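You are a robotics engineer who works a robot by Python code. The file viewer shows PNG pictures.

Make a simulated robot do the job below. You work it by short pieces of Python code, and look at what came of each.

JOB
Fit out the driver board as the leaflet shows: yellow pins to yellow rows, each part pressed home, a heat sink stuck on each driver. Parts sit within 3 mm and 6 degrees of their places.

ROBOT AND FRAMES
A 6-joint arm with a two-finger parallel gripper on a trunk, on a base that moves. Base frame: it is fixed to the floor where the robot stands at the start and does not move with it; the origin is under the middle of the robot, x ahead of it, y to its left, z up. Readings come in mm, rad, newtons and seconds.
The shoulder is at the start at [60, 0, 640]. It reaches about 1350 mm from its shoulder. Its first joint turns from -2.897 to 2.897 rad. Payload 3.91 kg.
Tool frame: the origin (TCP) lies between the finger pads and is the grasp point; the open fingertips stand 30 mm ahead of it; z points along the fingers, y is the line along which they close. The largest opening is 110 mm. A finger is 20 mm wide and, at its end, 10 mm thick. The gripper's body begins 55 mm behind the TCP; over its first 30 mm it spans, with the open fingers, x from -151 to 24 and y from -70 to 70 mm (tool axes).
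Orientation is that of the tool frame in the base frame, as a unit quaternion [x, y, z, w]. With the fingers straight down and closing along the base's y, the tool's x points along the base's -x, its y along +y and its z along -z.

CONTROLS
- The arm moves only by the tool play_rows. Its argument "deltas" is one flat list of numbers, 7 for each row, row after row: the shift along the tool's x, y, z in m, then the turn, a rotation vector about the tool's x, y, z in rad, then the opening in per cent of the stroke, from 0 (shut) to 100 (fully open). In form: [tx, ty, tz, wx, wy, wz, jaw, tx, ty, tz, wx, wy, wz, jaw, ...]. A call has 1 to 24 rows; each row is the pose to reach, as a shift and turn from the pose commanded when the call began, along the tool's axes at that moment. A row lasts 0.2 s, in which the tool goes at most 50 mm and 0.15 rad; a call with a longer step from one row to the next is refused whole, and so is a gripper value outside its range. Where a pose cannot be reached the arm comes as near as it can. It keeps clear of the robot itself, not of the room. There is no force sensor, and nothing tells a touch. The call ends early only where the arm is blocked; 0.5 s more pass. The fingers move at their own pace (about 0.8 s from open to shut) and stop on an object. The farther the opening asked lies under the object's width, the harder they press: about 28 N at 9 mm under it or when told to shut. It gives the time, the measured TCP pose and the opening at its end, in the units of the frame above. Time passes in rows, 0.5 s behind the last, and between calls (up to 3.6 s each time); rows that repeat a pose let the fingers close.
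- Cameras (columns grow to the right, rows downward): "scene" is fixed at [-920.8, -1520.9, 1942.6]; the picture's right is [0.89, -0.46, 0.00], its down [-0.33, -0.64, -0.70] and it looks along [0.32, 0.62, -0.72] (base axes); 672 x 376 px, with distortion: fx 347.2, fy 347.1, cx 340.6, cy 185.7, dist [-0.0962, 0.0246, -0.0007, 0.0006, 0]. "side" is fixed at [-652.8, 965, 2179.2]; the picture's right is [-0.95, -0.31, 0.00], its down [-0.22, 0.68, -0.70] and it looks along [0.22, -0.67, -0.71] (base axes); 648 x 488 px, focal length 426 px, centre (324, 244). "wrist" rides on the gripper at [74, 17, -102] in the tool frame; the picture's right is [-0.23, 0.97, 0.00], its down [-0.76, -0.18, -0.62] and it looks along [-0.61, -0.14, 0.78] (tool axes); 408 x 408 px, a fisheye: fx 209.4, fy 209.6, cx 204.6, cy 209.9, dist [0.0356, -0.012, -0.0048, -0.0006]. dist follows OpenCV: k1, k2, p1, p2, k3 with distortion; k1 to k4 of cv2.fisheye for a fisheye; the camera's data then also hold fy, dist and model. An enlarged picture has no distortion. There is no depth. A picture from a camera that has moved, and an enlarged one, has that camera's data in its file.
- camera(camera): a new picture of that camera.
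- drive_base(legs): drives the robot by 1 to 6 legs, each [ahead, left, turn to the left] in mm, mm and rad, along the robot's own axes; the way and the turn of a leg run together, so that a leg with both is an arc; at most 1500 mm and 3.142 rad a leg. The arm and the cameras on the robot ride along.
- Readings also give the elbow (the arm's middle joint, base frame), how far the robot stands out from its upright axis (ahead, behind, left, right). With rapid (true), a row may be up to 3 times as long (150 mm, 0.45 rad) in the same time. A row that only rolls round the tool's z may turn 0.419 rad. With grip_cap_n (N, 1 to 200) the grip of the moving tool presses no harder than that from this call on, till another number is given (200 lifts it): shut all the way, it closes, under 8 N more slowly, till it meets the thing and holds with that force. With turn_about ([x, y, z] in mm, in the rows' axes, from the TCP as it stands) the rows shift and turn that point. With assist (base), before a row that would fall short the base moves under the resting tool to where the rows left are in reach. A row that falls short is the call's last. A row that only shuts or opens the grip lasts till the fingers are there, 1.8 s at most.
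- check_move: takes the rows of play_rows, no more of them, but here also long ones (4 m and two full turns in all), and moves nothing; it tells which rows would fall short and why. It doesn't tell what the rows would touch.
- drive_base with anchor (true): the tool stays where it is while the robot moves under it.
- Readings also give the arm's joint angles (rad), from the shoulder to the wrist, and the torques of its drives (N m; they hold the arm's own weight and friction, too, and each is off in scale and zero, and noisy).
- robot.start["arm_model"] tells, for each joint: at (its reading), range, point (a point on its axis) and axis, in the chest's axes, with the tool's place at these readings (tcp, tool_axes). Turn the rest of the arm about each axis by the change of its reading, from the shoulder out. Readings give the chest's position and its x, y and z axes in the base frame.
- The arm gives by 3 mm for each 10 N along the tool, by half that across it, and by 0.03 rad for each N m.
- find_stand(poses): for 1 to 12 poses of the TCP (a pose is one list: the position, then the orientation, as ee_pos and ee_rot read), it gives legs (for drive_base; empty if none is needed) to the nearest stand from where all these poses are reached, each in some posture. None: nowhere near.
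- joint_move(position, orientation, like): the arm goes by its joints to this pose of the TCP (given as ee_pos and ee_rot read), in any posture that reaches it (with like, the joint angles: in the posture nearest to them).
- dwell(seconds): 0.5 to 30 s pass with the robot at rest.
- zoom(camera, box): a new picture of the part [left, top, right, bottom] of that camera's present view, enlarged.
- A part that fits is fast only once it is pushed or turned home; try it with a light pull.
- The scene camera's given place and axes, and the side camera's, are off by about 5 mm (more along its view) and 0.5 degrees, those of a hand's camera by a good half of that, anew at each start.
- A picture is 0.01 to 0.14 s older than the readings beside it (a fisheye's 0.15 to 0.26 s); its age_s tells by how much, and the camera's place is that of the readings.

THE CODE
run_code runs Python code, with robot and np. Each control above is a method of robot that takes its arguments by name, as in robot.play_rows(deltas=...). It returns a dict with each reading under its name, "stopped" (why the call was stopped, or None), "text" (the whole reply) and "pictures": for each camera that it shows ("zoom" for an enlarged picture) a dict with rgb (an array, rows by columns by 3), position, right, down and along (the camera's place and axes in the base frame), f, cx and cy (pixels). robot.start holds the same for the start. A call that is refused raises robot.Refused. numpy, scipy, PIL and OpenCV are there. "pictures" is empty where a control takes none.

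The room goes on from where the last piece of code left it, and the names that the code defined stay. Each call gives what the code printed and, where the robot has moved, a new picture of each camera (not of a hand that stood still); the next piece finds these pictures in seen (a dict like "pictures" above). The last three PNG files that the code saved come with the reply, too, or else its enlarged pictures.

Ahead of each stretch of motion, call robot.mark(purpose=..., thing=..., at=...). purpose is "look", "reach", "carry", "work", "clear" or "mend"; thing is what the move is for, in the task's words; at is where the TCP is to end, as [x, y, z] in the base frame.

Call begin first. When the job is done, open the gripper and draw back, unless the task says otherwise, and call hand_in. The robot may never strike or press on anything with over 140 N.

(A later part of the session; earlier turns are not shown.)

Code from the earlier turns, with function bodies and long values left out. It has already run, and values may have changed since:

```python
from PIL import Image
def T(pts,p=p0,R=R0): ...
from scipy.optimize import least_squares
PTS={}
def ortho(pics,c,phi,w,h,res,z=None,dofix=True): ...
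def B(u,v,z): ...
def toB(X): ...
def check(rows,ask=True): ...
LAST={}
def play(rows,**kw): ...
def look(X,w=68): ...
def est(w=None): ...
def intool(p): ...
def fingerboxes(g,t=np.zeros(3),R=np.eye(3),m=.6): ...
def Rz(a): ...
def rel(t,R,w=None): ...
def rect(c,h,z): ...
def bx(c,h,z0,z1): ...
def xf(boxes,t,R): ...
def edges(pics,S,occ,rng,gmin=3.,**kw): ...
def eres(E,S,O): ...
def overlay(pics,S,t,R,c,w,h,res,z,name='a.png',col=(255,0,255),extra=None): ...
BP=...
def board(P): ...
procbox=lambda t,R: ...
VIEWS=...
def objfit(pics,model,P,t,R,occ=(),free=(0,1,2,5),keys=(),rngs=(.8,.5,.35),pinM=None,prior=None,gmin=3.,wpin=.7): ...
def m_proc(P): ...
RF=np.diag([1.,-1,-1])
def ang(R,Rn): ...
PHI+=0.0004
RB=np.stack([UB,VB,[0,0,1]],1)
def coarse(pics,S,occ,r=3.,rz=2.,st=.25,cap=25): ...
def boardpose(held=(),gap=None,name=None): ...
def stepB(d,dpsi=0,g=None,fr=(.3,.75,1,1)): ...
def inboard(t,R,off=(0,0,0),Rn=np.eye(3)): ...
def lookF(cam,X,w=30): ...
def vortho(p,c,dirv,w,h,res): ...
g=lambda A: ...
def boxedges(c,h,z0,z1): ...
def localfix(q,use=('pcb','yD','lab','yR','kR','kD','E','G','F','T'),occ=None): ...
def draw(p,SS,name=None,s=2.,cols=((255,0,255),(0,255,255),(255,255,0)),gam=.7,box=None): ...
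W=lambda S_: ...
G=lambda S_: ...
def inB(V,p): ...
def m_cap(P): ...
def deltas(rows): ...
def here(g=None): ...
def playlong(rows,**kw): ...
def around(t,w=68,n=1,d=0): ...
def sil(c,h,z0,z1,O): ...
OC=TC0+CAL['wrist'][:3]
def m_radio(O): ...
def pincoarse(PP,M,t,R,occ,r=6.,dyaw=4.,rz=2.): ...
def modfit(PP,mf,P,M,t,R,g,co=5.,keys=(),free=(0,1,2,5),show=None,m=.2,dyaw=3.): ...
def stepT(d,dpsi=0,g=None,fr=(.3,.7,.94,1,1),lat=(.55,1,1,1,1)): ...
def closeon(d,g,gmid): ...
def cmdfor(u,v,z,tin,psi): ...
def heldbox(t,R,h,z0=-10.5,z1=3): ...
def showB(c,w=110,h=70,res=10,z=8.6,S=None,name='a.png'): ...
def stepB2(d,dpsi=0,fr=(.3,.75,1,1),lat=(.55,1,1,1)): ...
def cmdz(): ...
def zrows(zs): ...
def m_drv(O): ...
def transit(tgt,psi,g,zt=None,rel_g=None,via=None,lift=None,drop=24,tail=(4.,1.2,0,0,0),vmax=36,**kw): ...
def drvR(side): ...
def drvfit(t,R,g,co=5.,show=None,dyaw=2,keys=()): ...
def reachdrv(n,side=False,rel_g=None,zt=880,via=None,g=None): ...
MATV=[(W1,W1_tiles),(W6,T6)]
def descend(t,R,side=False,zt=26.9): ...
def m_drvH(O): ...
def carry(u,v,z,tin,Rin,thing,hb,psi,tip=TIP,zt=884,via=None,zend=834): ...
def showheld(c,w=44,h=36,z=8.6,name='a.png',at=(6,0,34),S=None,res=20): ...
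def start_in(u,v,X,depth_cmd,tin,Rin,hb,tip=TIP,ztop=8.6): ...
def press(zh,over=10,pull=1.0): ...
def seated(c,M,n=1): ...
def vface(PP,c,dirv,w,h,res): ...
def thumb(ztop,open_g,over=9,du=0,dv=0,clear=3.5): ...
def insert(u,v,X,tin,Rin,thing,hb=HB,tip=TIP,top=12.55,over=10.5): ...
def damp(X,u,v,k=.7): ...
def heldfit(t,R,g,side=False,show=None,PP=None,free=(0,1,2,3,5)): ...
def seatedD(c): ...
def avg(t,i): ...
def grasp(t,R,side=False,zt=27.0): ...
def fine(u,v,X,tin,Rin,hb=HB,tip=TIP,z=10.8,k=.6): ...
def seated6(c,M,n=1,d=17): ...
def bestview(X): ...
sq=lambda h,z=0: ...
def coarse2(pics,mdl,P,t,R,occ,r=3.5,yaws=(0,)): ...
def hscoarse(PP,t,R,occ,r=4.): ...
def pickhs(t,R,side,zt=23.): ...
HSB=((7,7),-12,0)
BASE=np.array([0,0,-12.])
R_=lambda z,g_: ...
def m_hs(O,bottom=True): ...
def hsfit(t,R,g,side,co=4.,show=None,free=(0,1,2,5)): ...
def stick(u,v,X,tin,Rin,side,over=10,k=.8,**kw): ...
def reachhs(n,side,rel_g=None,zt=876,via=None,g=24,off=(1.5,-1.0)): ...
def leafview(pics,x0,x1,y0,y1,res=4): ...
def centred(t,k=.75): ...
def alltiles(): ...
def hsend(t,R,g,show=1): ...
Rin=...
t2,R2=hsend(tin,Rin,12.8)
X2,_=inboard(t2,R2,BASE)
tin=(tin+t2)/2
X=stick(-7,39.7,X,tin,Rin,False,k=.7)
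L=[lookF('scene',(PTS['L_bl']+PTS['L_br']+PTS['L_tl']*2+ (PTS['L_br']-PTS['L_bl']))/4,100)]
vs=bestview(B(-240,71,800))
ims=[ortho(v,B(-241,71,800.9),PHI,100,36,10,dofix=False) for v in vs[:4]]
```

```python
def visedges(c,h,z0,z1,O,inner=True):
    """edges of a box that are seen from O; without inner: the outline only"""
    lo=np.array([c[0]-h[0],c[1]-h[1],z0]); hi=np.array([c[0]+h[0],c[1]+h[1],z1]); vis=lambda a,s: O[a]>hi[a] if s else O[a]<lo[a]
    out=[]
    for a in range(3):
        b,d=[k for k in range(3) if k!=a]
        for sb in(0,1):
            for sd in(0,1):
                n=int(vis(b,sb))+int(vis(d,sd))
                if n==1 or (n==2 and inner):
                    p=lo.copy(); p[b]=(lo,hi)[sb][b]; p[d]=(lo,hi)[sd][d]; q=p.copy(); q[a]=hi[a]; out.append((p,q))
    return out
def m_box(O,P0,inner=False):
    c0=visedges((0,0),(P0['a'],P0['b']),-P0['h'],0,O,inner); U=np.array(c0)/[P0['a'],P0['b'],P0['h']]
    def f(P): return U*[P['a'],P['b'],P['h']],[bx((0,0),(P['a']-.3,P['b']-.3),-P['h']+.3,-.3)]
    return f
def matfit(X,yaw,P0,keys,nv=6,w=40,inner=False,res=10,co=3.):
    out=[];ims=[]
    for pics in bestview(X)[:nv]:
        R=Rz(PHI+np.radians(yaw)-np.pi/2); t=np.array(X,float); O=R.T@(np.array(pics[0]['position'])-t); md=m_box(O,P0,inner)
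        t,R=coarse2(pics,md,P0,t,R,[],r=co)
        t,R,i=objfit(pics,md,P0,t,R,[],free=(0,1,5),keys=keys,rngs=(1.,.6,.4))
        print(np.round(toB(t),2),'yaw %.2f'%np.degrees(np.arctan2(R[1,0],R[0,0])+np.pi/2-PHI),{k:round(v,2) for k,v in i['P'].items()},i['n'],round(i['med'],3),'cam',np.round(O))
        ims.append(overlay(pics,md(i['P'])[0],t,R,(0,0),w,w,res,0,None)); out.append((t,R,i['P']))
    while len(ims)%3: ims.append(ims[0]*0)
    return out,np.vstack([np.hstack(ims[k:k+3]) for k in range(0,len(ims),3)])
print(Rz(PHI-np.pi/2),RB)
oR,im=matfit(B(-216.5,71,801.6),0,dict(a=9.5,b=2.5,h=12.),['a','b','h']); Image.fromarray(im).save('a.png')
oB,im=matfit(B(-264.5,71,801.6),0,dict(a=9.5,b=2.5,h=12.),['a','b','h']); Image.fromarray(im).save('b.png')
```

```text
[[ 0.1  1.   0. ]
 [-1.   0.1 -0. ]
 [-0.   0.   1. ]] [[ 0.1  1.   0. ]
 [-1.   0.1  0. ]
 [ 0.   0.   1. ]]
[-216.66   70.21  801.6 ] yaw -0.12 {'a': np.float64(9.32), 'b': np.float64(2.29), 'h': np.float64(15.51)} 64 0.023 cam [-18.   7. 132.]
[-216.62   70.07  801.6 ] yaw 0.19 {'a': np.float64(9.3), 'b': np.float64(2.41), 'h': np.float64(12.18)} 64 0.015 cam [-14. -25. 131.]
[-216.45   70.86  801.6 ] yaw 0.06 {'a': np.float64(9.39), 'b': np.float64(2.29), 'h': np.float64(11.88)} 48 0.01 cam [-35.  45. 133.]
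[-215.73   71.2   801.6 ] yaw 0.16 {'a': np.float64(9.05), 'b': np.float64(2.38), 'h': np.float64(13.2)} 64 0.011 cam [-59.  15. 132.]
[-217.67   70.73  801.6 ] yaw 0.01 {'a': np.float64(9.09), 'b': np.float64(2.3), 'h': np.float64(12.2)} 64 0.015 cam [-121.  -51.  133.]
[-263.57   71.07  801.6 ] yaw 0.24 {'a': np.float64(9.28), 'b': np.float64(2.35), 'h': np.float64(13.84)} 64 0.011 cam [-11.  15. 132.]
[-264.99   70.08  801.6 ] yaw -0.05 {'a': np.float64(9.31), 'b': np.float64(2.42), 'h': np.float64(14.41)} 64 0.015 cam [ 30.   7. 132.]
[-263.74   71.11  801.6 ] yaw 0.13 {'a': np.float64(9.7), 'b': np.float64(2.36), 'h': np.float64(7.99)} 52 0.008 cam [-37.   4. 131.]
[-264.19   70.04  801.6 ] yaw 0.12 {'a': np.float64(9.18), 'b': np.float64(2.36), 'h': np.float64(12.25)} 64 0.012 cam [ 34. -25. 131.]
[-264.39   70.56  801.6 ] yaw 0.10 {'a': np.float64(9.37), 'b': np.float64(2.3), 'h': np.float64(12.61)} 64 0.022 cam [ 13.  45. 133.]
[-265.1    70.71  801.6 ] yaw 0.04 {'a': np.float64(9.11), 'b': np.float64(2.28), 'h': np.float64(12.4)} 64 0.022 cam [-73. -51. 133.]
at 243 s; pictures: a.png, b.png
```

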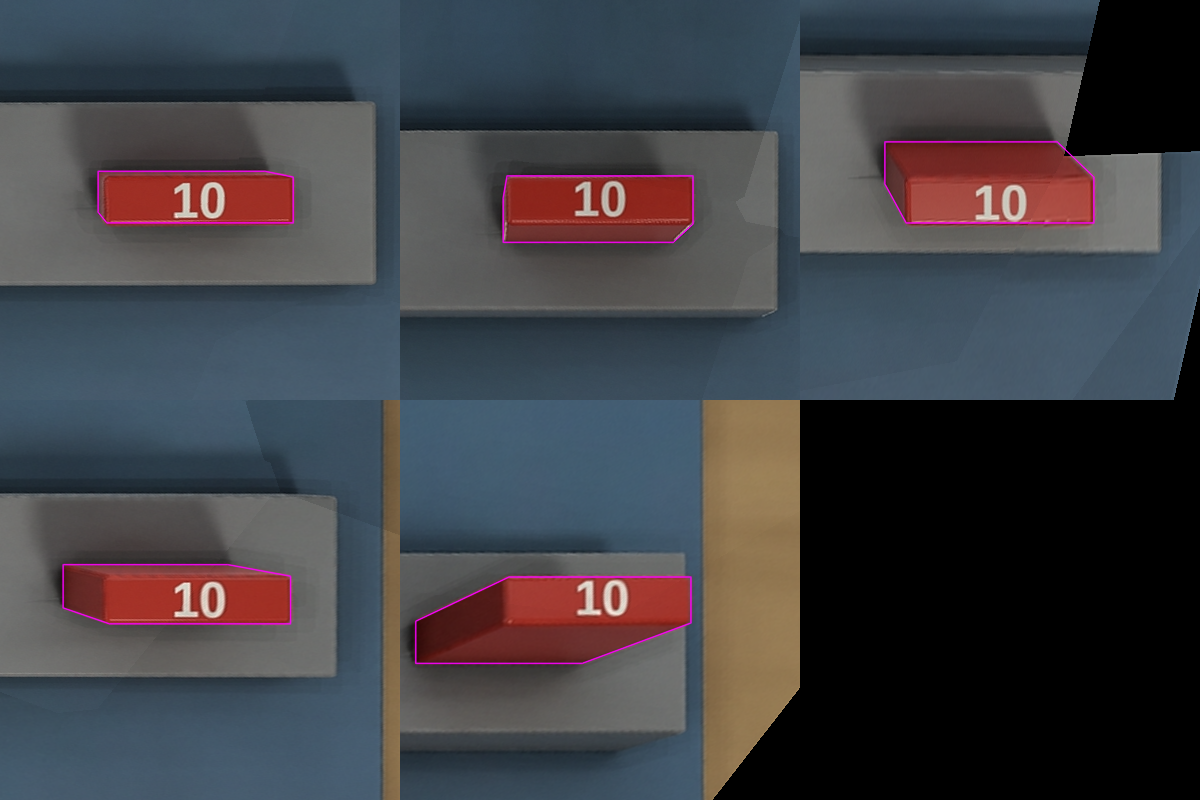

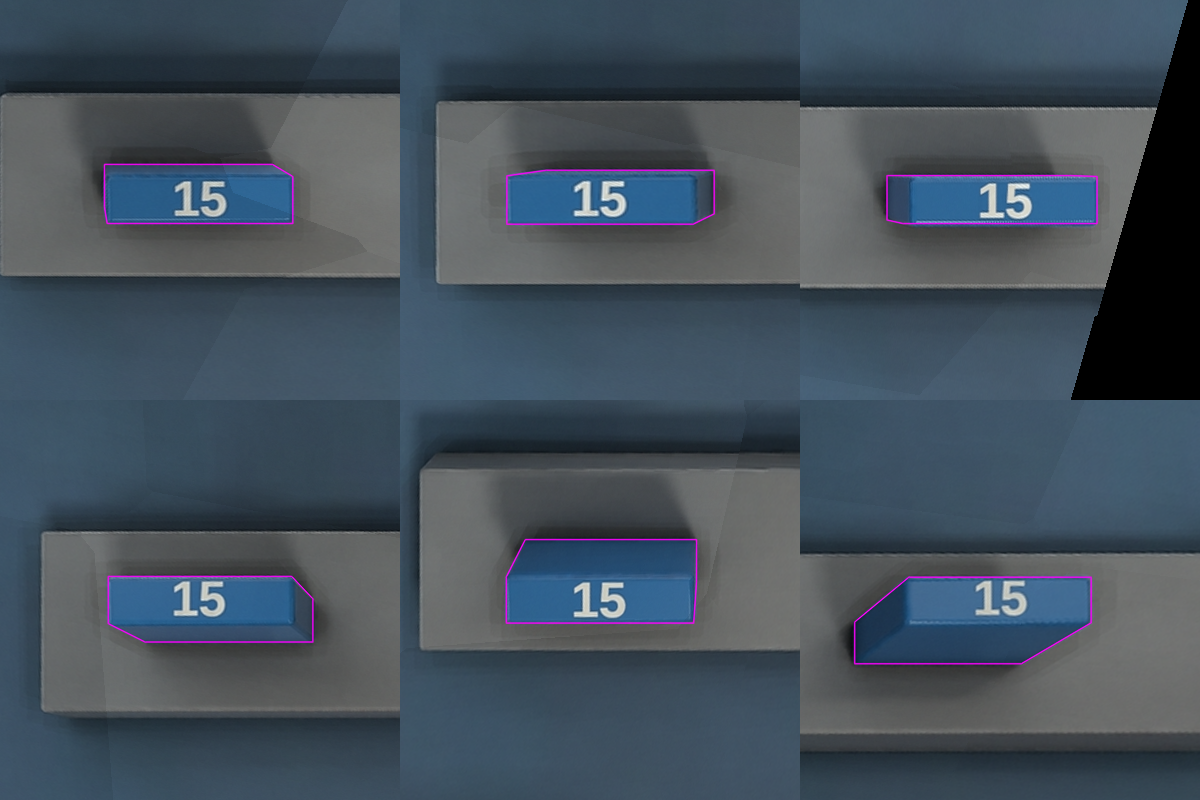

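```python
def rbox(O,a,b,z0,z1,r,c=(0,0)):
    """outline of a box with rounded edges, seen from O"""
    E=np.array(visedges(c,(a,b),z0,z1,O,False)); cen=np.array([c[0],c[1],(z0+z1)/2]); half=np.array([a,b,(z1-z0)/2]); return np.sign(E-cen)
def m_rbox(O,P0):
    U=rbox(O,P0['a'],P0['b'],-P0['h'],0,0)
    def f(P):
        half=np.array([P['a'],P['b'],P['h']/2]); cen=np.array([0,0,-P['h']/2]); S=cen+U*(half-P['r']); m=S.mean(1); d=S[:,1]-S[:,0]
        n=np.cross(d,m-O); n/=np.linalg.norm(n,axis=1)[:,None]; n*=np.sign((n*U.mean(1)).sum(1))[:,None]
        return S+P['r']*n[:,None],[bx((0,0),(P['a']-.7,P['b']-.7),-P['h']+.7,-.7)]
    return f
def jointfit(objs,P0,keys,nv=8,sig=.6,maxd=190,w=44,res=9,skip=()):
    """objs: [(X,yaw)]; shared size, each view with its own small shift"""
    D=[]
    for k,(X,yaw) in enumerate(objs):
        for j,pics in enumerate(bestview(X)[:nv]):
            R=Rz(PHI+np.radians(yaw)-np.pi/2); t=np.array(X,float); O=R.T@(np.array(pics[0]['position'])-t)
            if np.linalg.norm(O)>maxd or (k,j) in skip: continue
            md=m_rbox(O,P0); t,R=coarse2(pics,md,P0,t,R,[],r=3.); t,R,i=objfit(pics,md,P0,t,R,[],free=(0,1,5),rngs=(1.,.6))
            D.append(dict(k=k,j=j,pics=pics,md=md,t=t,R=R,O=O))
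    P=dict(P0); C=np.array([X for X,_ in objs],float)
    for rng in(.6,.4,.35):
        for d in D: S,Bx=d['md'](P); d['E']=edges(d['pics'],S@d['R'].T+d['t'],xf(Bx,d['t'],d['R']),rng,step=.8,gmin=3.)
        def un(y):
            Q=dict(P); Q.update(zip(keys,y)); y=y[len(keys):]; Cc=C+y[:3*len(C)].reshape(-1,3); y=y[3*len(C):].reshape(-1,4)
            return Q,Cc,[(d['t']+x[:3],Rz(x[3])@d['R']) for d,x in zip(D,y)]
        def f(y):
            Q,Cc,TR=un(y); out=[]
            for d,(t,R) in zip(D,TR): out+=[eres(d['E'],d['md'](Q)[0]@R.T+t,np.array(d['pics'][0]['position']))*d['E'][:,5]*.5,(t-Cc[d['k']])/sig*.04]
            return np.concatenate(out+[(Cc[:,2]-[X[2] for X,_ in objs])/1.5*.04])
        sol=least_squares(f,np.r_[[P[k] for k in keys],np.zeros(3*len(C)+4*len(D))],loss='cauchy',f_scale=.06,x_scale='jac',max_nfev=30)
        P,C,TR=un(sol.x)
        for d,(t,R) in zip(D,TR): d['t'],d['R']=t,R
    print({k:round(float(v),2) for k,v in P.items()},'med',np.median(np.abs(sol.fun)))
    for k,c in enumerate(C): print(' at',np.round(toB(c),2),'yaw',np.round([np.degrees(np.arctan2(d['R'][1,0],d['R'][0,0])+np.pi/2-PHI) for d in D if d['k']==k],2),'dev',np.round(np.std([d['t'] for d in D if d['k']==k],0),2))
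    ims=[overlay(d['pics'],d['md'](P)[0],d['t'],d['R'],(0,0),w,w,res,0,None) for d in D][:12]
    while len(ims)%4: ims.append(ims[0]*0)
    return P,C,np.vstack([np.hstack(ims[k:k+4]) for k in range(0,len(ims),4)])
PF,CF,im=jointfit([(B(-216.6,70.5,801.5),0),(B(-264.3,70.5,801.5),0)],dict(a=9.45,b=2.45,h=12.5,r=.5),['a','b','h','r'],w=36); Image.fromarray(im).save('a.png')
Xr=B(-290,127.5,812.8); ims=[ortho(v,Xr,PHI,50,50,7,dofix=False) for v in bestview(Xr)[:8]]
while len(ims)%4: ims.append(ims[0]*0)
Image.fromarray(np.vstack([np.hstack(ims[k:k+4]) for k in range(0,len(ims),4)])).save('b.png')
ims=[ortho(v,Xr,PHI,50,50,7,dofix=False) for Xr in(B(-378.5,30,803),B(-423.5,167.5,803)) for v in bestview(Xr)[:4]]
while len(ims)%4: ims.append(ims[0]*0)
Image.fromarray(np.vstack([np.hstack(ims[k:k+4]) for k in range(0,len(ims),4)])).save('c.png')
```

```text
{'a': 9.42, 'b': 2.46, 'h': 12.53, 'r': 0.58} med 0.010795877282601559
 at [-216.43   70.69  801.64] yaw [-0.49 -0.04 -0.23 -0.05  0.2 ] dev [0.53 0.34 0.64]
 at [-264.24   70.77  801.5 ] yaw [ 0.31 -0.07  0.32  0.28  0.07  0.31  0.45  0.2 ] dev [0.47 0.53 0.83]
at 243 s; pictures: a.png, b.png, c.png
```

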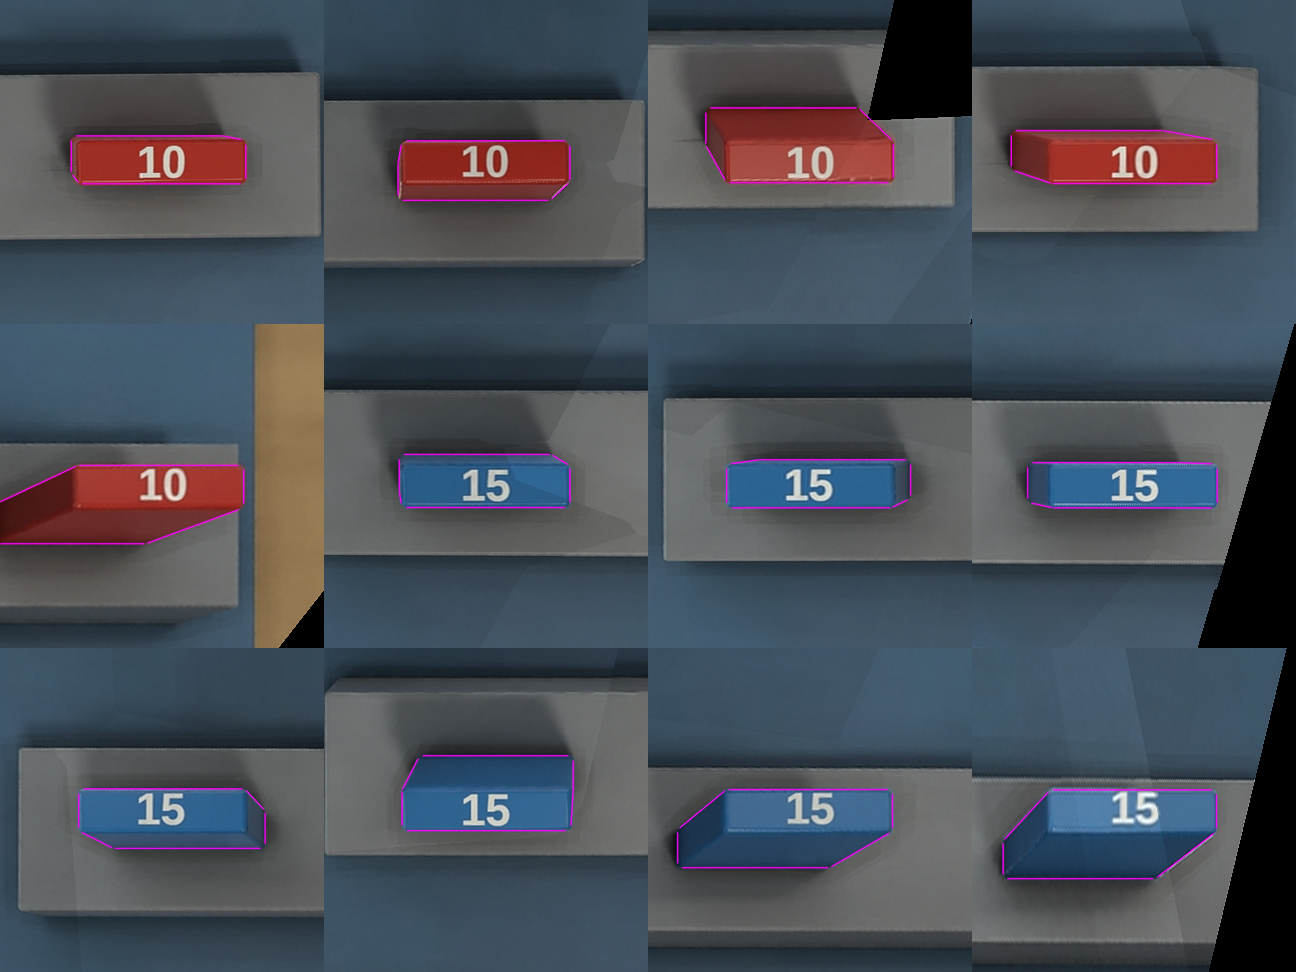

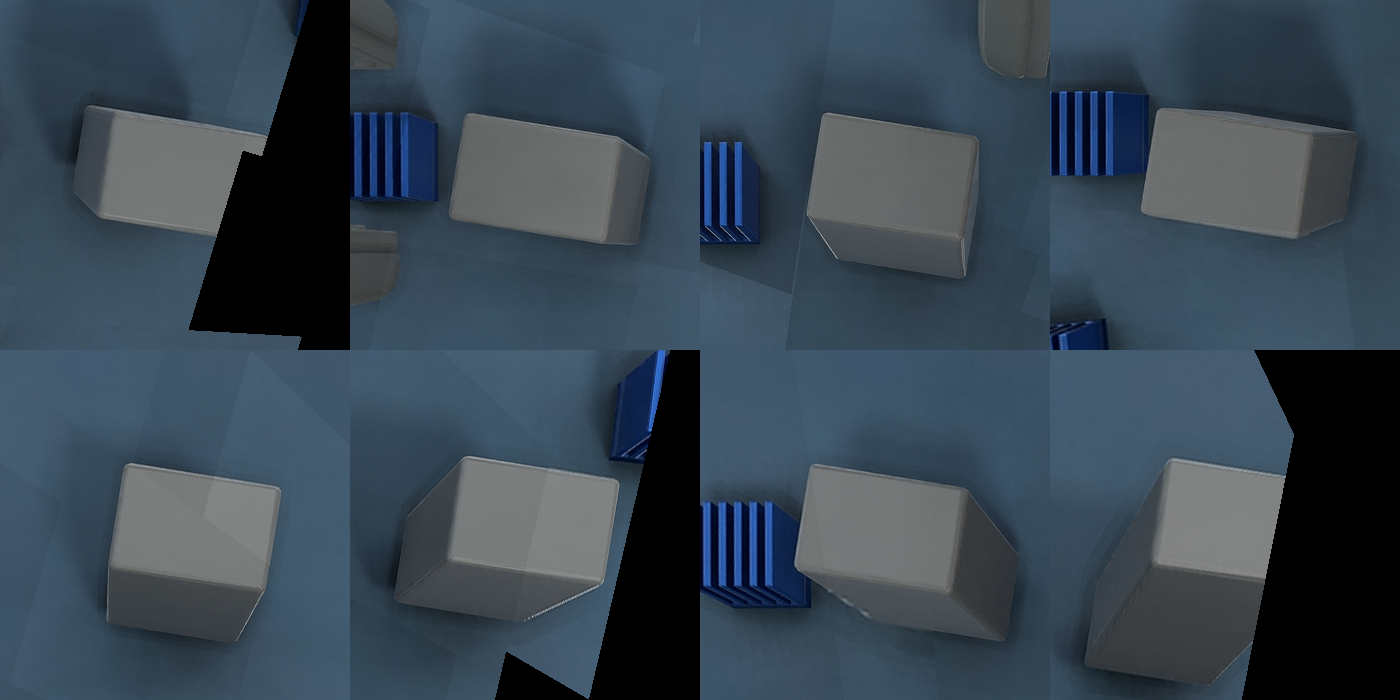

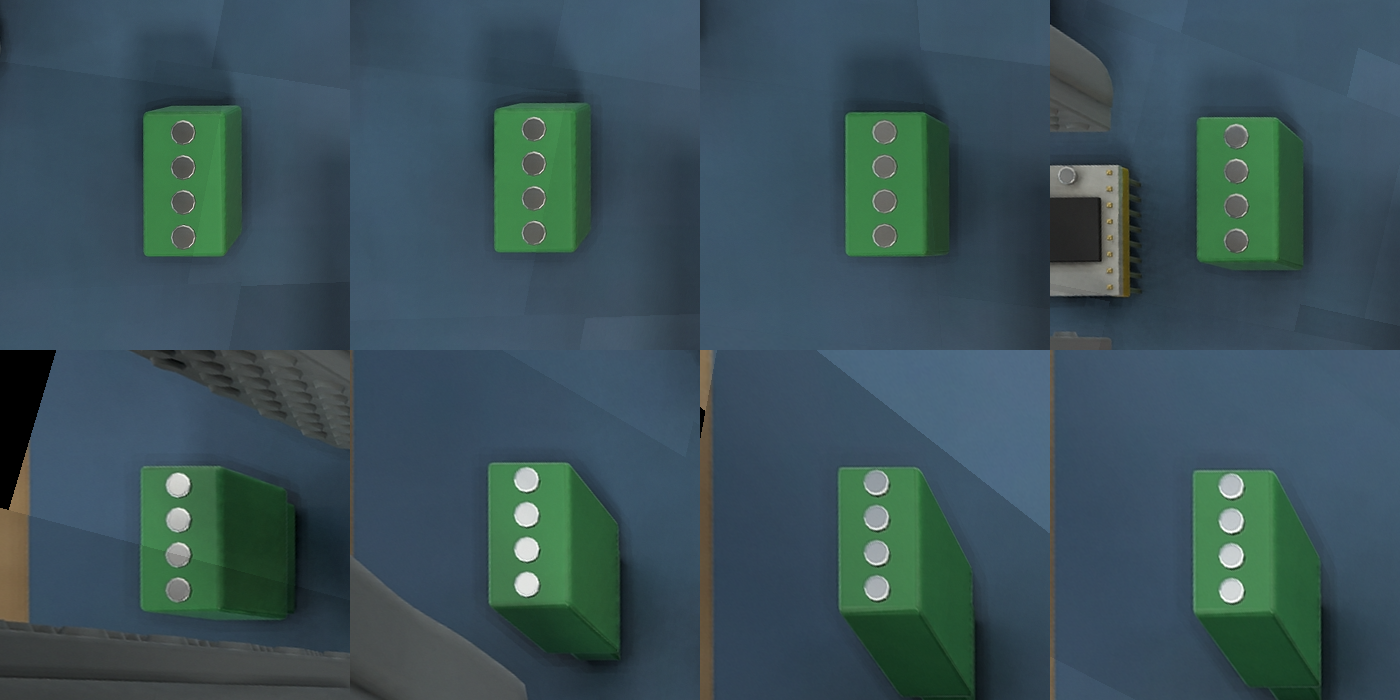

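```python
def boxfit(t,R,g,P,co=3.5,free=(0,1,2,5),prior=None,show=1,w=60,Rn=None,m=.9,sw=36):
    t=np.array(t,float); PP=around(t+[0,0,P['h']/2],w); occ=fingerboxes(g,m=m); O=R.T@(OC-t); md=m_rbox(O,P)
    if co: t,R=coarse2(PP,md,P,t,R,occ,r=co)
    t,R,i=objfit(PP,md,P,t,R,occ,free=[k for k in free if k!=2],rngs=(.9,.6))
    t,R,i=objfit(PP,md,P,t,R,occ,free=free,rngs=(.5,.35),prior=prior)
    print('part in tool',t,'deg',ang(R,RF if Rn is None else Rn),i['n'],round(i['med'],3),'sd',i['sd'])
    if show: overlay(PP,md(P)[0],t,R,(3,0),sw,sw,600//sw,0)
    return t,R
def reachbox(C,yaw,P,thing,g,zt=876,via=None,hov=39,zg=21,rel_g=None,side=False,off=(1.5,-1.0,-1.6),**kw):
    P_=np.array(C)+off; ps=PHI+np.radians(yaw+(0 if side else 90))
    rows=transit(P_+[0,0,hov],ps,g,zt=zt,via=via,rel_g=rel_g,tail=(4,1.2,0,0)); c=check(rows,False); assert c>8
    robot.mark(purpose='reach',thing=thing,at=[float(x) for x in np.array(C)+[0,0,zg]])
    r=playlong(rows); return boxfit([0,0,hov+.2],drvR(side),r['finger_gap'],P,Rn=drvR(side),**kw)
t,R=reachbox(CF[0],0,PF,'10 A fuse',16)
```

```text
rows 15 max step 28.8 mm 0.000 rad leaflet {'body': 56, 'box': 88, 'cam': 120, 'wrist': 94}
t 246.6 stopped None ee [698.6, -270.9, 840.8] err [-1.49  0.65  1.76] rot err mrad [-1.93 -1.73 -0.05] gap 16.3 q [0.403, 0.202, 0.0, 1.752, 0.0, 1.183, -2.072] tq [2.16, -38.01, -1.34, -18.41, -0.04, -0.17, -0.57]
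part in tool [-0.82 -0.38 37.7 ] deg [ 0.    0.   -0.09] 58 0.017 sd [0.15 0.04 0.35 0.  ]
at 247 s; pictures: scene, wrist, side, a.png
```

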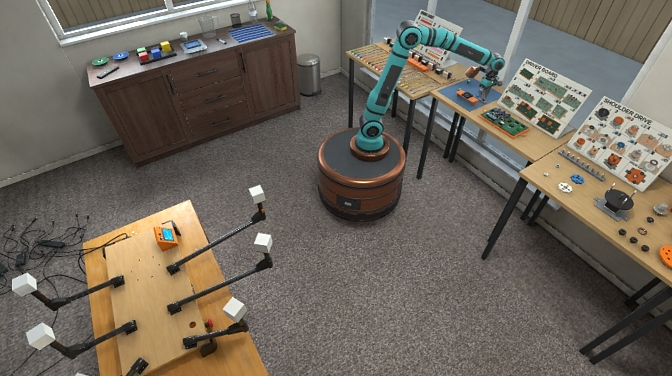

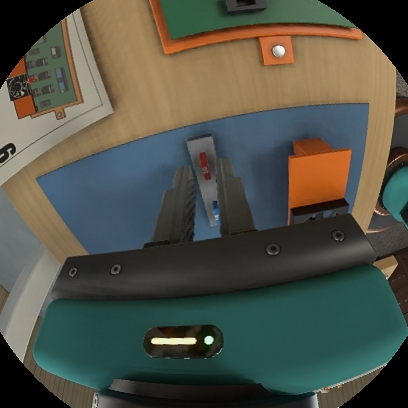

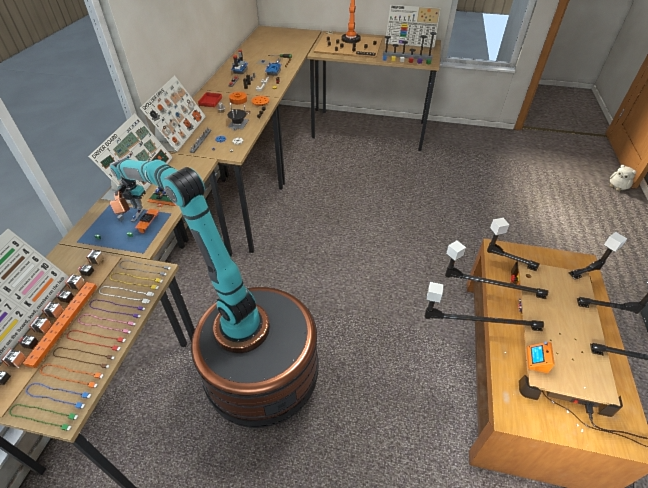

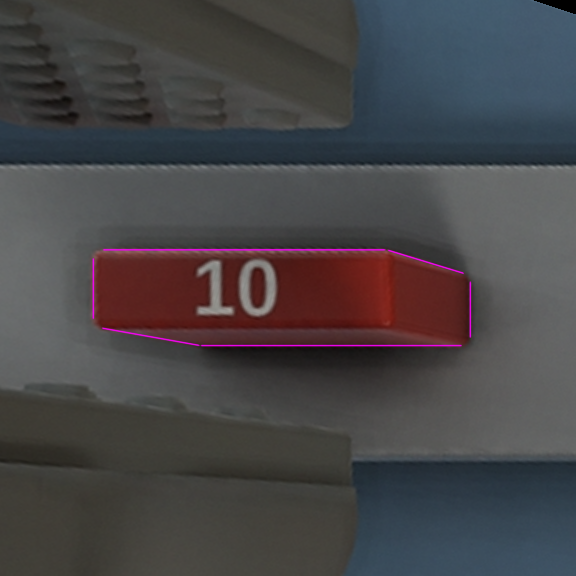

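```python
print(rel(CF[0],RB)[0])
def pickbox(t,R,gs,zt=22.3,xt=0.,side=False,k=.75):
    d=t-[xt,0,zt]; d[:2]*=k; a=ang(R,drvR(side))[2]
    rows=stepT(d,-np.radians(a) if abs(a)>.6 else 0,fr=(.25,.62,.9,1)+(1,)*len(gs),lat=(.5,1,1,1)+(1,)*len(gs)); rows[4:,4]=gs
    return play(rows)
MATV.append((LAST['w'],alltiles()))
r=pickbox(np.array([-1.2,-.45,38.5]),R,[11,7,3.5,0],xt=.5)
PP=around([6,0,28],44); Image.fromarray(PP[0]['rgb']).resize((816,816),Image.LANCZOS).save('b.png')
tin,Rin=boxfit([0.3,.08,21],RF,r['finger_gap'],PF,co=2.,m=.3,w=50)
```

```text
[-1.24 -0.92 38.98]
t 248.9 stopped None ee [698.3, -270.6, 823.9] err [-2.   -0.35  1.06] rot err mrad [-0.34 -0.51 -1.72] gap 3.6 q [0.401, 0.213, 0.0, 1.77, 0.002, 1.159, -2.072] tq [0.9, -39.31, -0.86, -17.87, -0.05, -0.08, -0.54]
part in tool [ 3.35  1.1  15.48] deg [ 0.    0.   -2.73] 31 0.048 sd [0.47 0.16 1.06 0.  ]
at 249 s; pictures: scene, wrist, side, b.png, a.png
```

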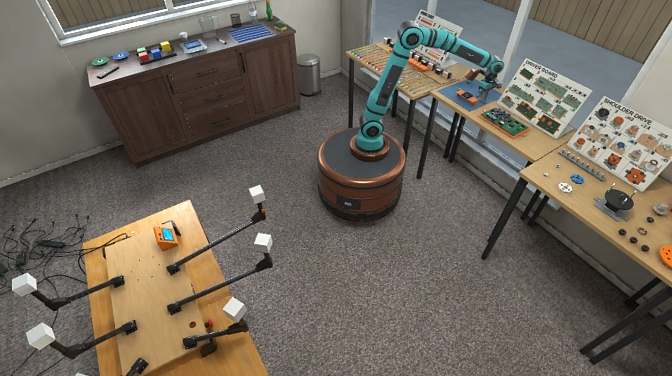

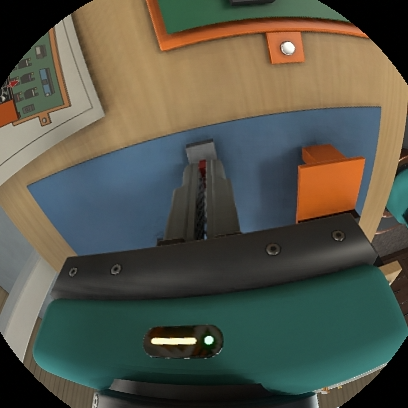

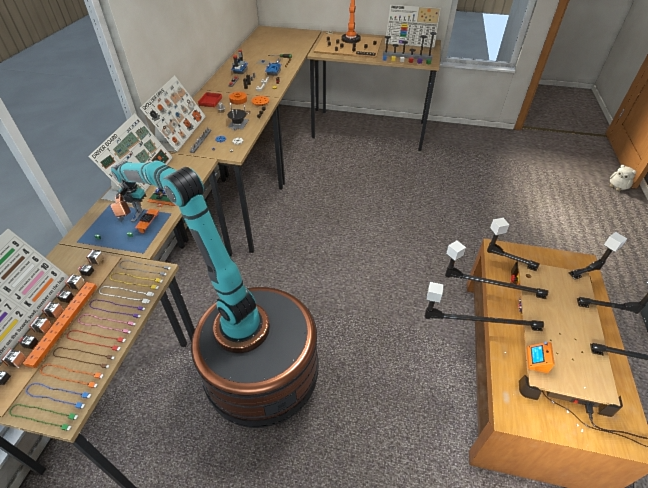

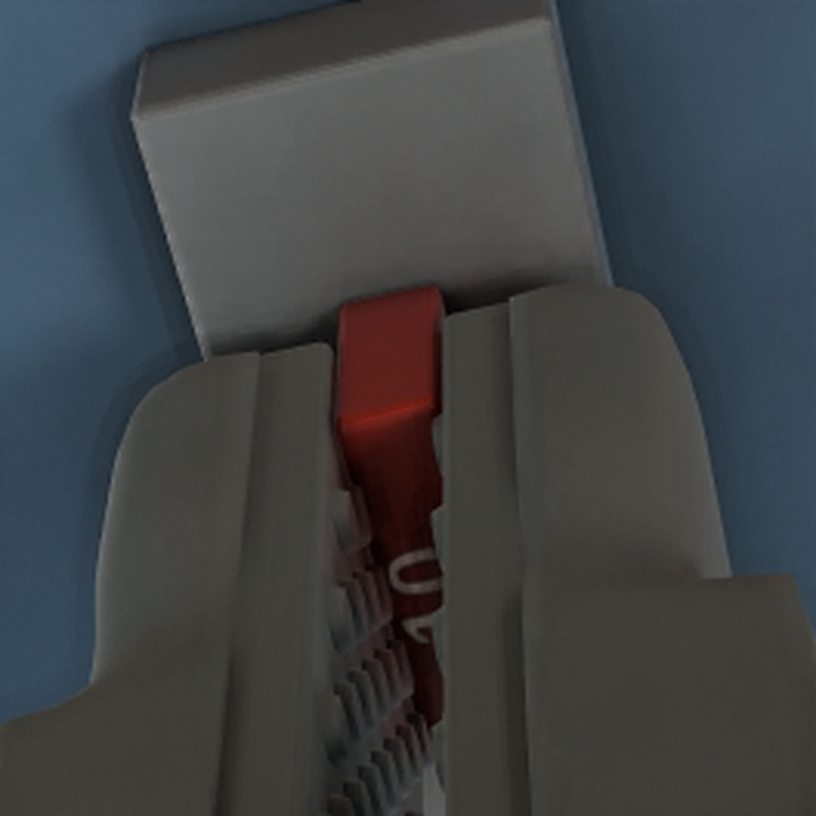

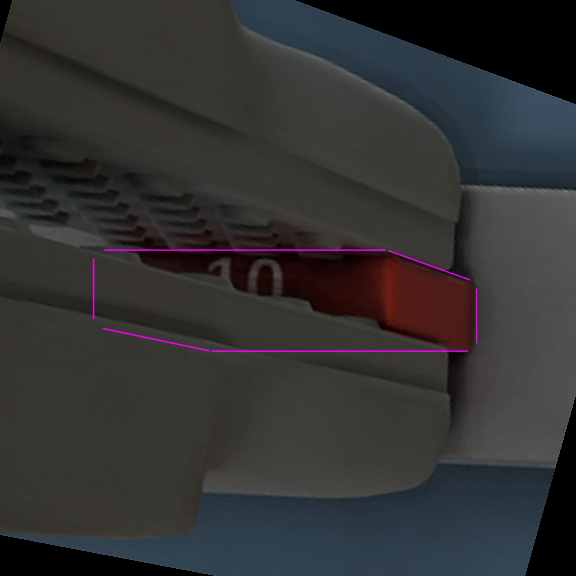

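```python
PS,CS,im=jointfit([(B(-240.3,70.7,789.1),0)],dict(a=45.,b=10.,h=8.,r=.5),['a','b','h'],w=100,res=3,maxd=175,nv=9); Image.fromarray(im).save('c.png')
def holderfit(g):
    t,R=rel(CS[0],RB); PP=[intool(look(T(t+R@[x,0,0],*est()),60)) for x in(38,10,-25)]; occ=fingerboxes(g,m=1)+xf([bx((x,0),(10,3),0,13) for x in(-24,24)],t,R); O=R.T@(OC-t); md=m_rbox(O,PS)
    t,R=coarse2(PP,md,PS,t,R,occ,r=2.5); t,R,i=objfit(PP,md,PS,t,R,occ,free=(0,1,2,5),rngs=(.8,.5,.35)); print('strip',t,ang(R,RF),i['n'],i['med'],i['sd'])
    overlay(PP,md(PS)[0],t,R,(25,0),60,40,14,0,'b.png'); return t,R
th,Rh=holderfit(3.6); print('fuse by strip',th+Rh@RB.T@(CF[0]-CS[0]),'by arm',rel(CF[0],RB)[0])
```

```text
{'a': 44.88, 'b': 9.98, 'h': 7.65, 'r': 0.5} med 0.004831252733806909
 at [-240.34   70.55  789.07] yaw [0.02 0.05 0.11 0.12] dev [0.44 0.42 0.69]
strip [-23.89   0.35  35.18] [-0.03 -0.02 -0.07] 25 0.007132793179719474 [0.09 0.11 0.26 0.  ]
fuse by strip [ 0.02  0.19 22.62] by arm [ 0.27  1.28 21.18]
at 249 s; pictures: c.png, b.png
```

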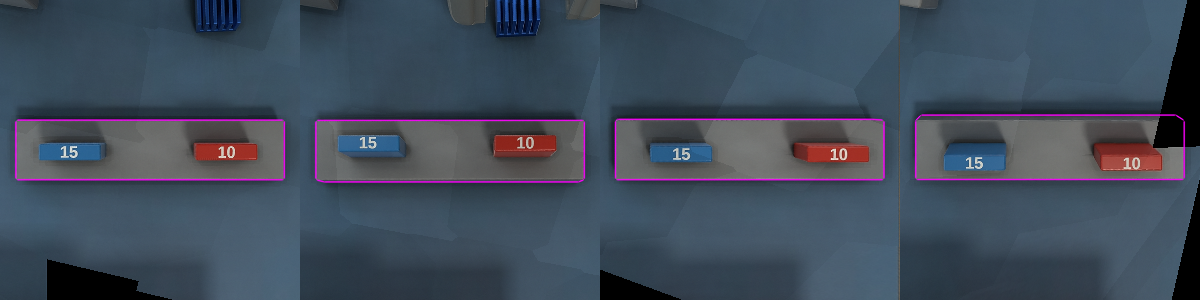

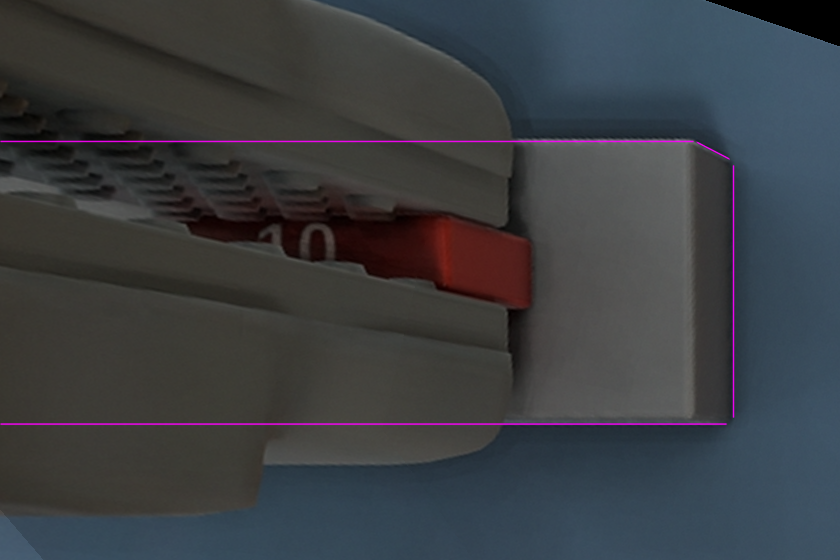

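```python
def fusefit(t,show=1):
    t=np.array([t[0],.1,t[2]]); PP=around(t+[5,0,6],44); O=RF.T@(OC-t); full=m_rbox(O,PF)
    def md(P):
        S,Bx=full(P); return S[(S[:,:,0].min(1)>8)],Bx
    t,R,i=objfit(PP,md,PF,t,RF,fingerboxes(4.2,m=-.4),free=(0,1),rngs=(1.,.6,.35)); print('fuse in tool',t,i['n'],round(i['med'],3))
    if show: overlay(PP,full(PF)[0],t,R,(5,0),30,24,24,0)
    return t,R
tin,Rin=fusefit([.2,.1,22.2])
robot.mark(purpose='carry',thing='10 A fuse',at=[float(x) for x in B(54,46,842)])
r=play(stepT([0,0,-15],fr=(.1,.3,.6,.88,1,1),lat=(1,)*6))
th,Rh=holderfit(3.6); print('strip in world',toB(T(th,*est())),'before',toB(CS[0]))
t2,R2=fusefit(tin)
```

```text
fuse in tool [ 0.31 -0.22 22.2 ] 15 0.013
t 250.6 stopped None ee [697.5, -270.1, 841.6] err [-2.8   0.15  3.76] rot err mrad [ 1.27  1.48 -0.  ] gap 3.6 q [0.401, 0.202, 0.0, 1.752, 0.002, 1.187, -2.072] tq [1.81, -40.17, -0.92, -18.89, -0.12, 0.09, -0.58]
strip [-23.22   0.04  50.65] [0.08 0.08 0.05] 27 0.00909716722021132 [0.09 0.1  0.29 0.  ]
strip in world [-240.45   69.14  788.91] before [-240.34   70.55  789.07]
fuse in tool [ 0.05 -0.3  22.2 ] 15 0.016
at 251 s; pictures: scene, wrist, side, b.png, a.png
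```

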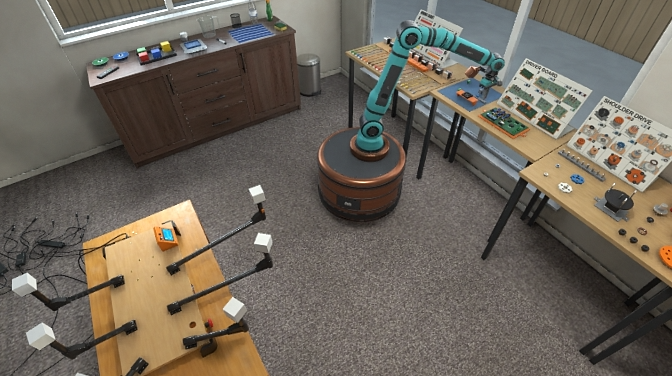

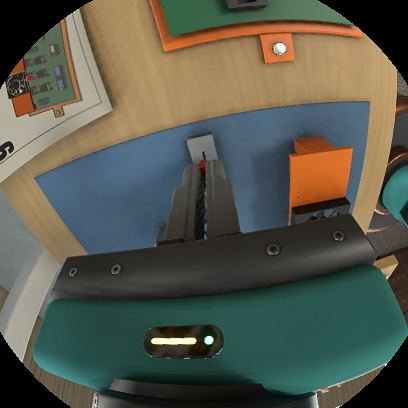

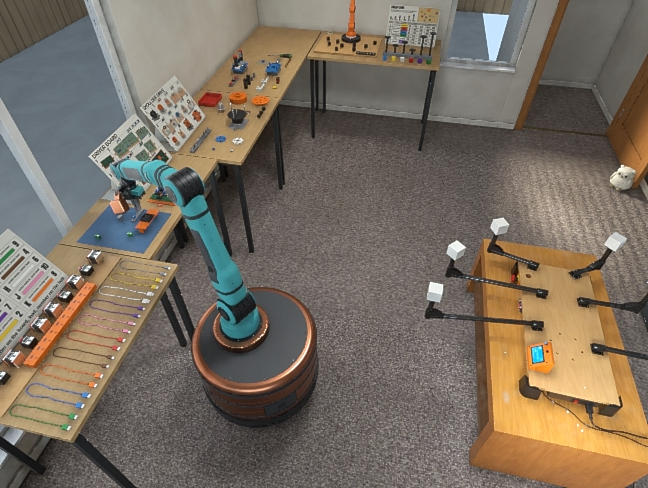

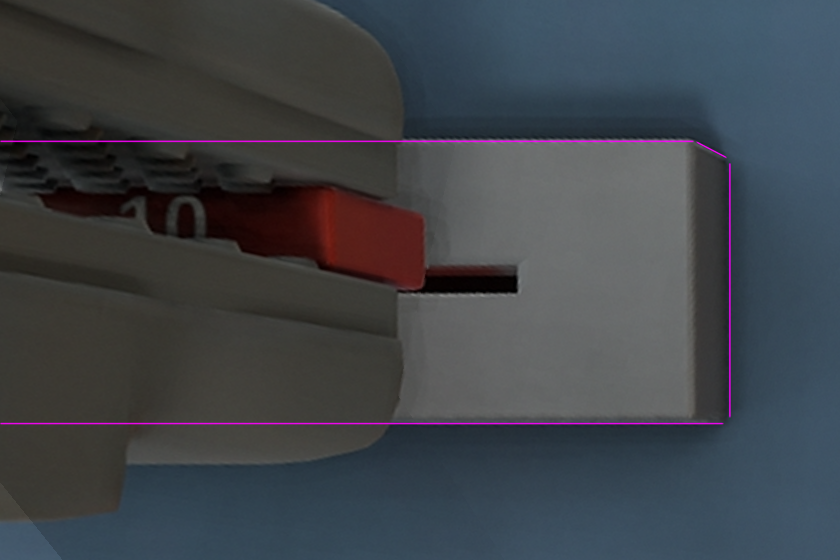

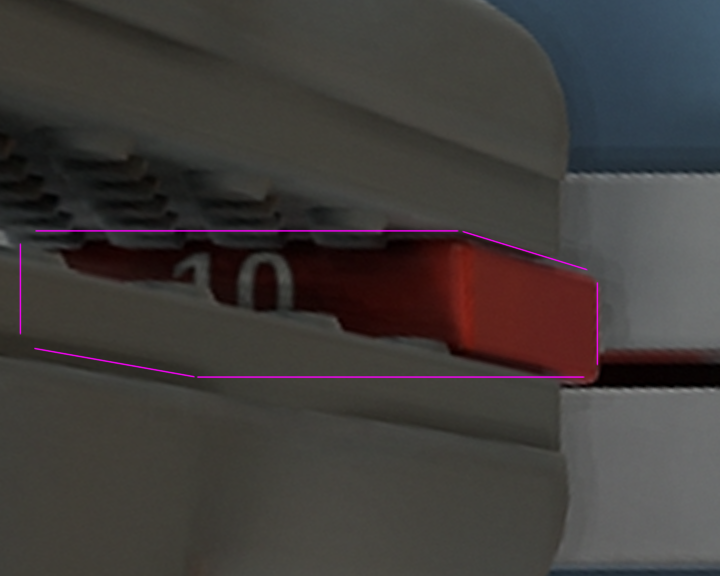

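```python
tin=np.array([.08,.08,22.2]); Rin=RF.copy(); FT=np.array([0,0,-19.5]); FB=((9.5,2.5),-19.5,0)
DIFF=np.array([0.3,-2.4,1.3])
X,a=carry(54,46,11.5,tin,Rin,'10 A fuse',FB,PHI+np.radians(90.0),tip=FT,zt=882,zend=839)
fusefit(tin,0)
def showpart(c,md,t,R,w=44,h=30,z=8.3,at=(10,0,40),res=20,name='a.png',zw=60):
    V=VIEWS['now']; S=md@R.T+t; S=(S-V['t'])@V['R']; PP=around(at,zw)
    return overlay(PP,board(BP)[0],V['t'],V['R'],c,w,h,res,z,name,extra=S)
FM=np.array(boxedges((0,0),(9.42,2.46),-12.5,0)+sum([boxedges((s*4.65,0),(2.6,.4),-19.5,-12.5) for s in(-1,1)],[]))
showpart((58,46),FM,tin,Rin)
```

```text
rows 18 max step 29.4 mm 0.000 rad leaflet {'body': 58, 'box': 88, 'cam': 122, 'wrist': 96}
t 254.3 stopped None ee [701.2, -542.1, 848.3] err [-1.93 -0.62  0.9 ] rot err mrad [-0.01  2.03  0.24] gap 3.6 q [0.702, 0.442, 0.0, 1.393, 0.0, 1.307, -2.372] tq [0.34, -55.21, -1.71, -18.8, -0.06, 0.2, -0.54]
n [377] median res 0.046
TCP in board [54.42 46.1  52.66] cmd [53.62 48.48 51.9 ] diff [ 0.8  -2.38  0.76] | tool z [-6.37 -5.66] yaw-cmd 179.91 | board in world [ 651.32 -492.49  795.47]
part in board [54.23 45.78 10.96] deg [-0.32  0.36 -0.09]
fuse in tool [ 0.15  0.01 22.2 ] 15 0.017
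at 254 s; pictures: scene, wrist, side, a.png
```

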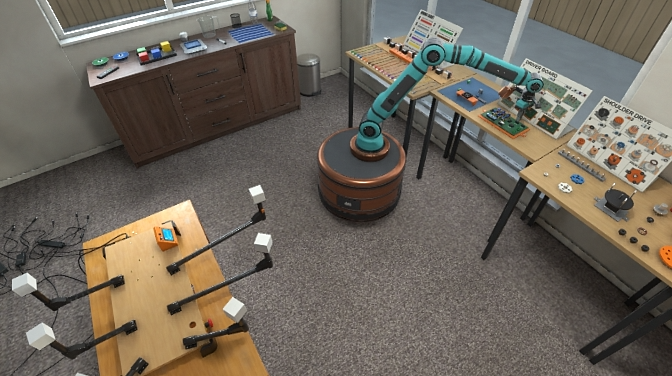

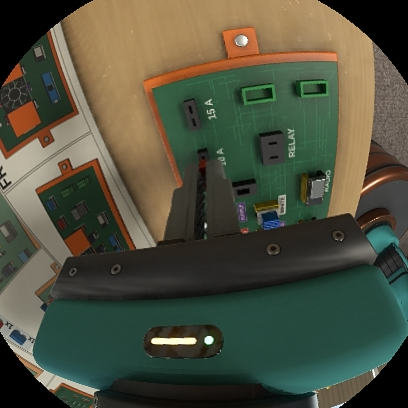

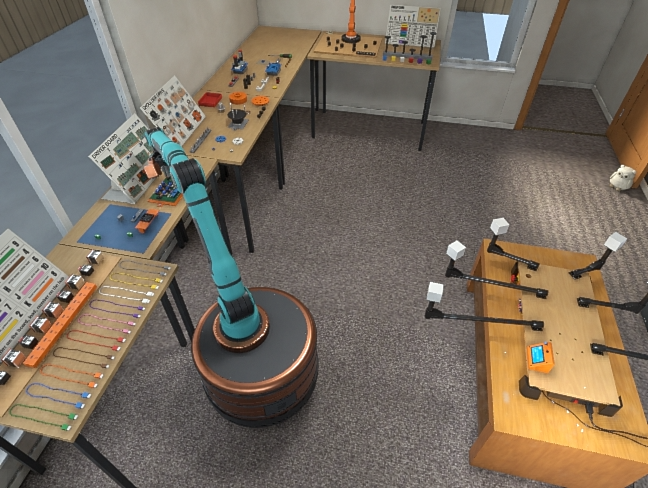

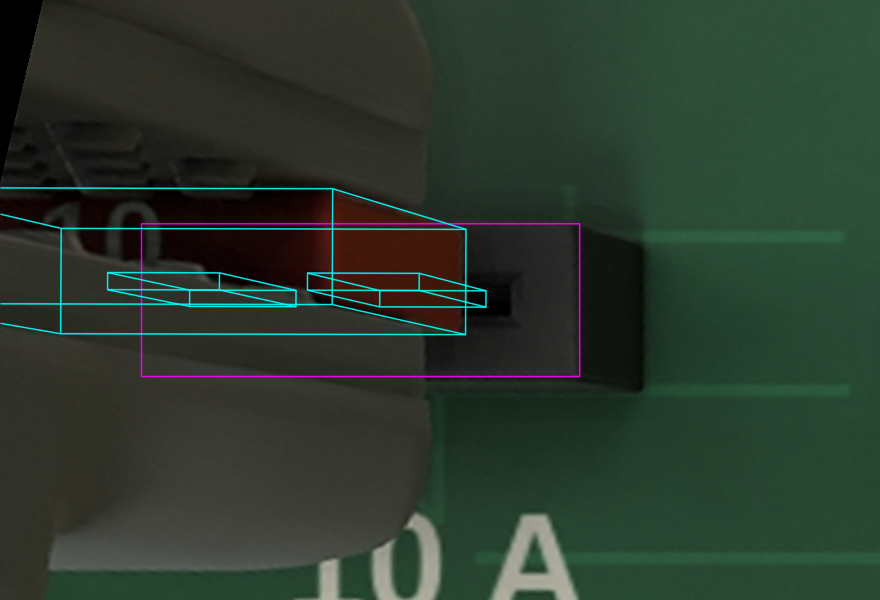

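```python
ok=insert(54,46,np.r_[damp(X,54,46,.7)],tin,Rin,'10 A fuse',hb=FB,tip=FT,top=20.8,over=10)
t2,_=fusefit(tin,0); inboard(t2,Rin)
showpart((58,46),FM[:12],tin,Rin,at=(10,0,36))
```

```text
t 256.0 stopped None ee [702.4, -540.5, 843.0] err [-0.87  0.8   5.46] rot err mrad [-1.51 -0.72  0.35] gap 3.6 q [0.7, 0.443, 0.0, 1.401, -0.002, 1.297, -2.37] tq [-0.65, -47.35, -1.14, -14.61, 0.13, 0.05, -0.4]
n [380] median res 0.044
TCP in board [54.17 46.31 47.  ] cmd [53.46 48.63 42.04] diff [ 0.71 -2.33  4.97] | tool z [-4.44 -5.3 ] yaw-cmd 179.90 | board in world [ 651.27 -493.87  795.14]
part in board [54.07 46.    5.31] deg [-0.3   0.25 -0.1 ]
t 258.1 stopped None ee [700.8, -541.2, 839.3] err [-2.47  0.1   0.1 ] rot err mrad [ 3.47  6.73 -0.19] gap 3.6 q [0.7, 0.447, 0.0, 1.403, -0.003, 1.297, -2.368] tq [-1.61, -57.47, -0.89, -22.47, 0.52, -0.9, -0.62]
n [375] median res 0.043
TCP in board [54.48 46.58 42.58] cmd [53.46 48.63 43.7 ] diff [ 1.02 -2.06 -1.12] | tool z [ -9.74 -12.12] yaw-cmd 179.90 | board in world [ 651.03 -492.73  795.49]
part in board [54.34 46.23 20.39] deg [-0.69  0.56 -0.11]
fuse in tool [ 0.06 -0.02 22.2 ] 15 0.009
part in board [54.32 46.33 20.38] deg [-0.69  0.56 -0.11]
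at 258 s; pictures: scene, wrist, side, a.png
```

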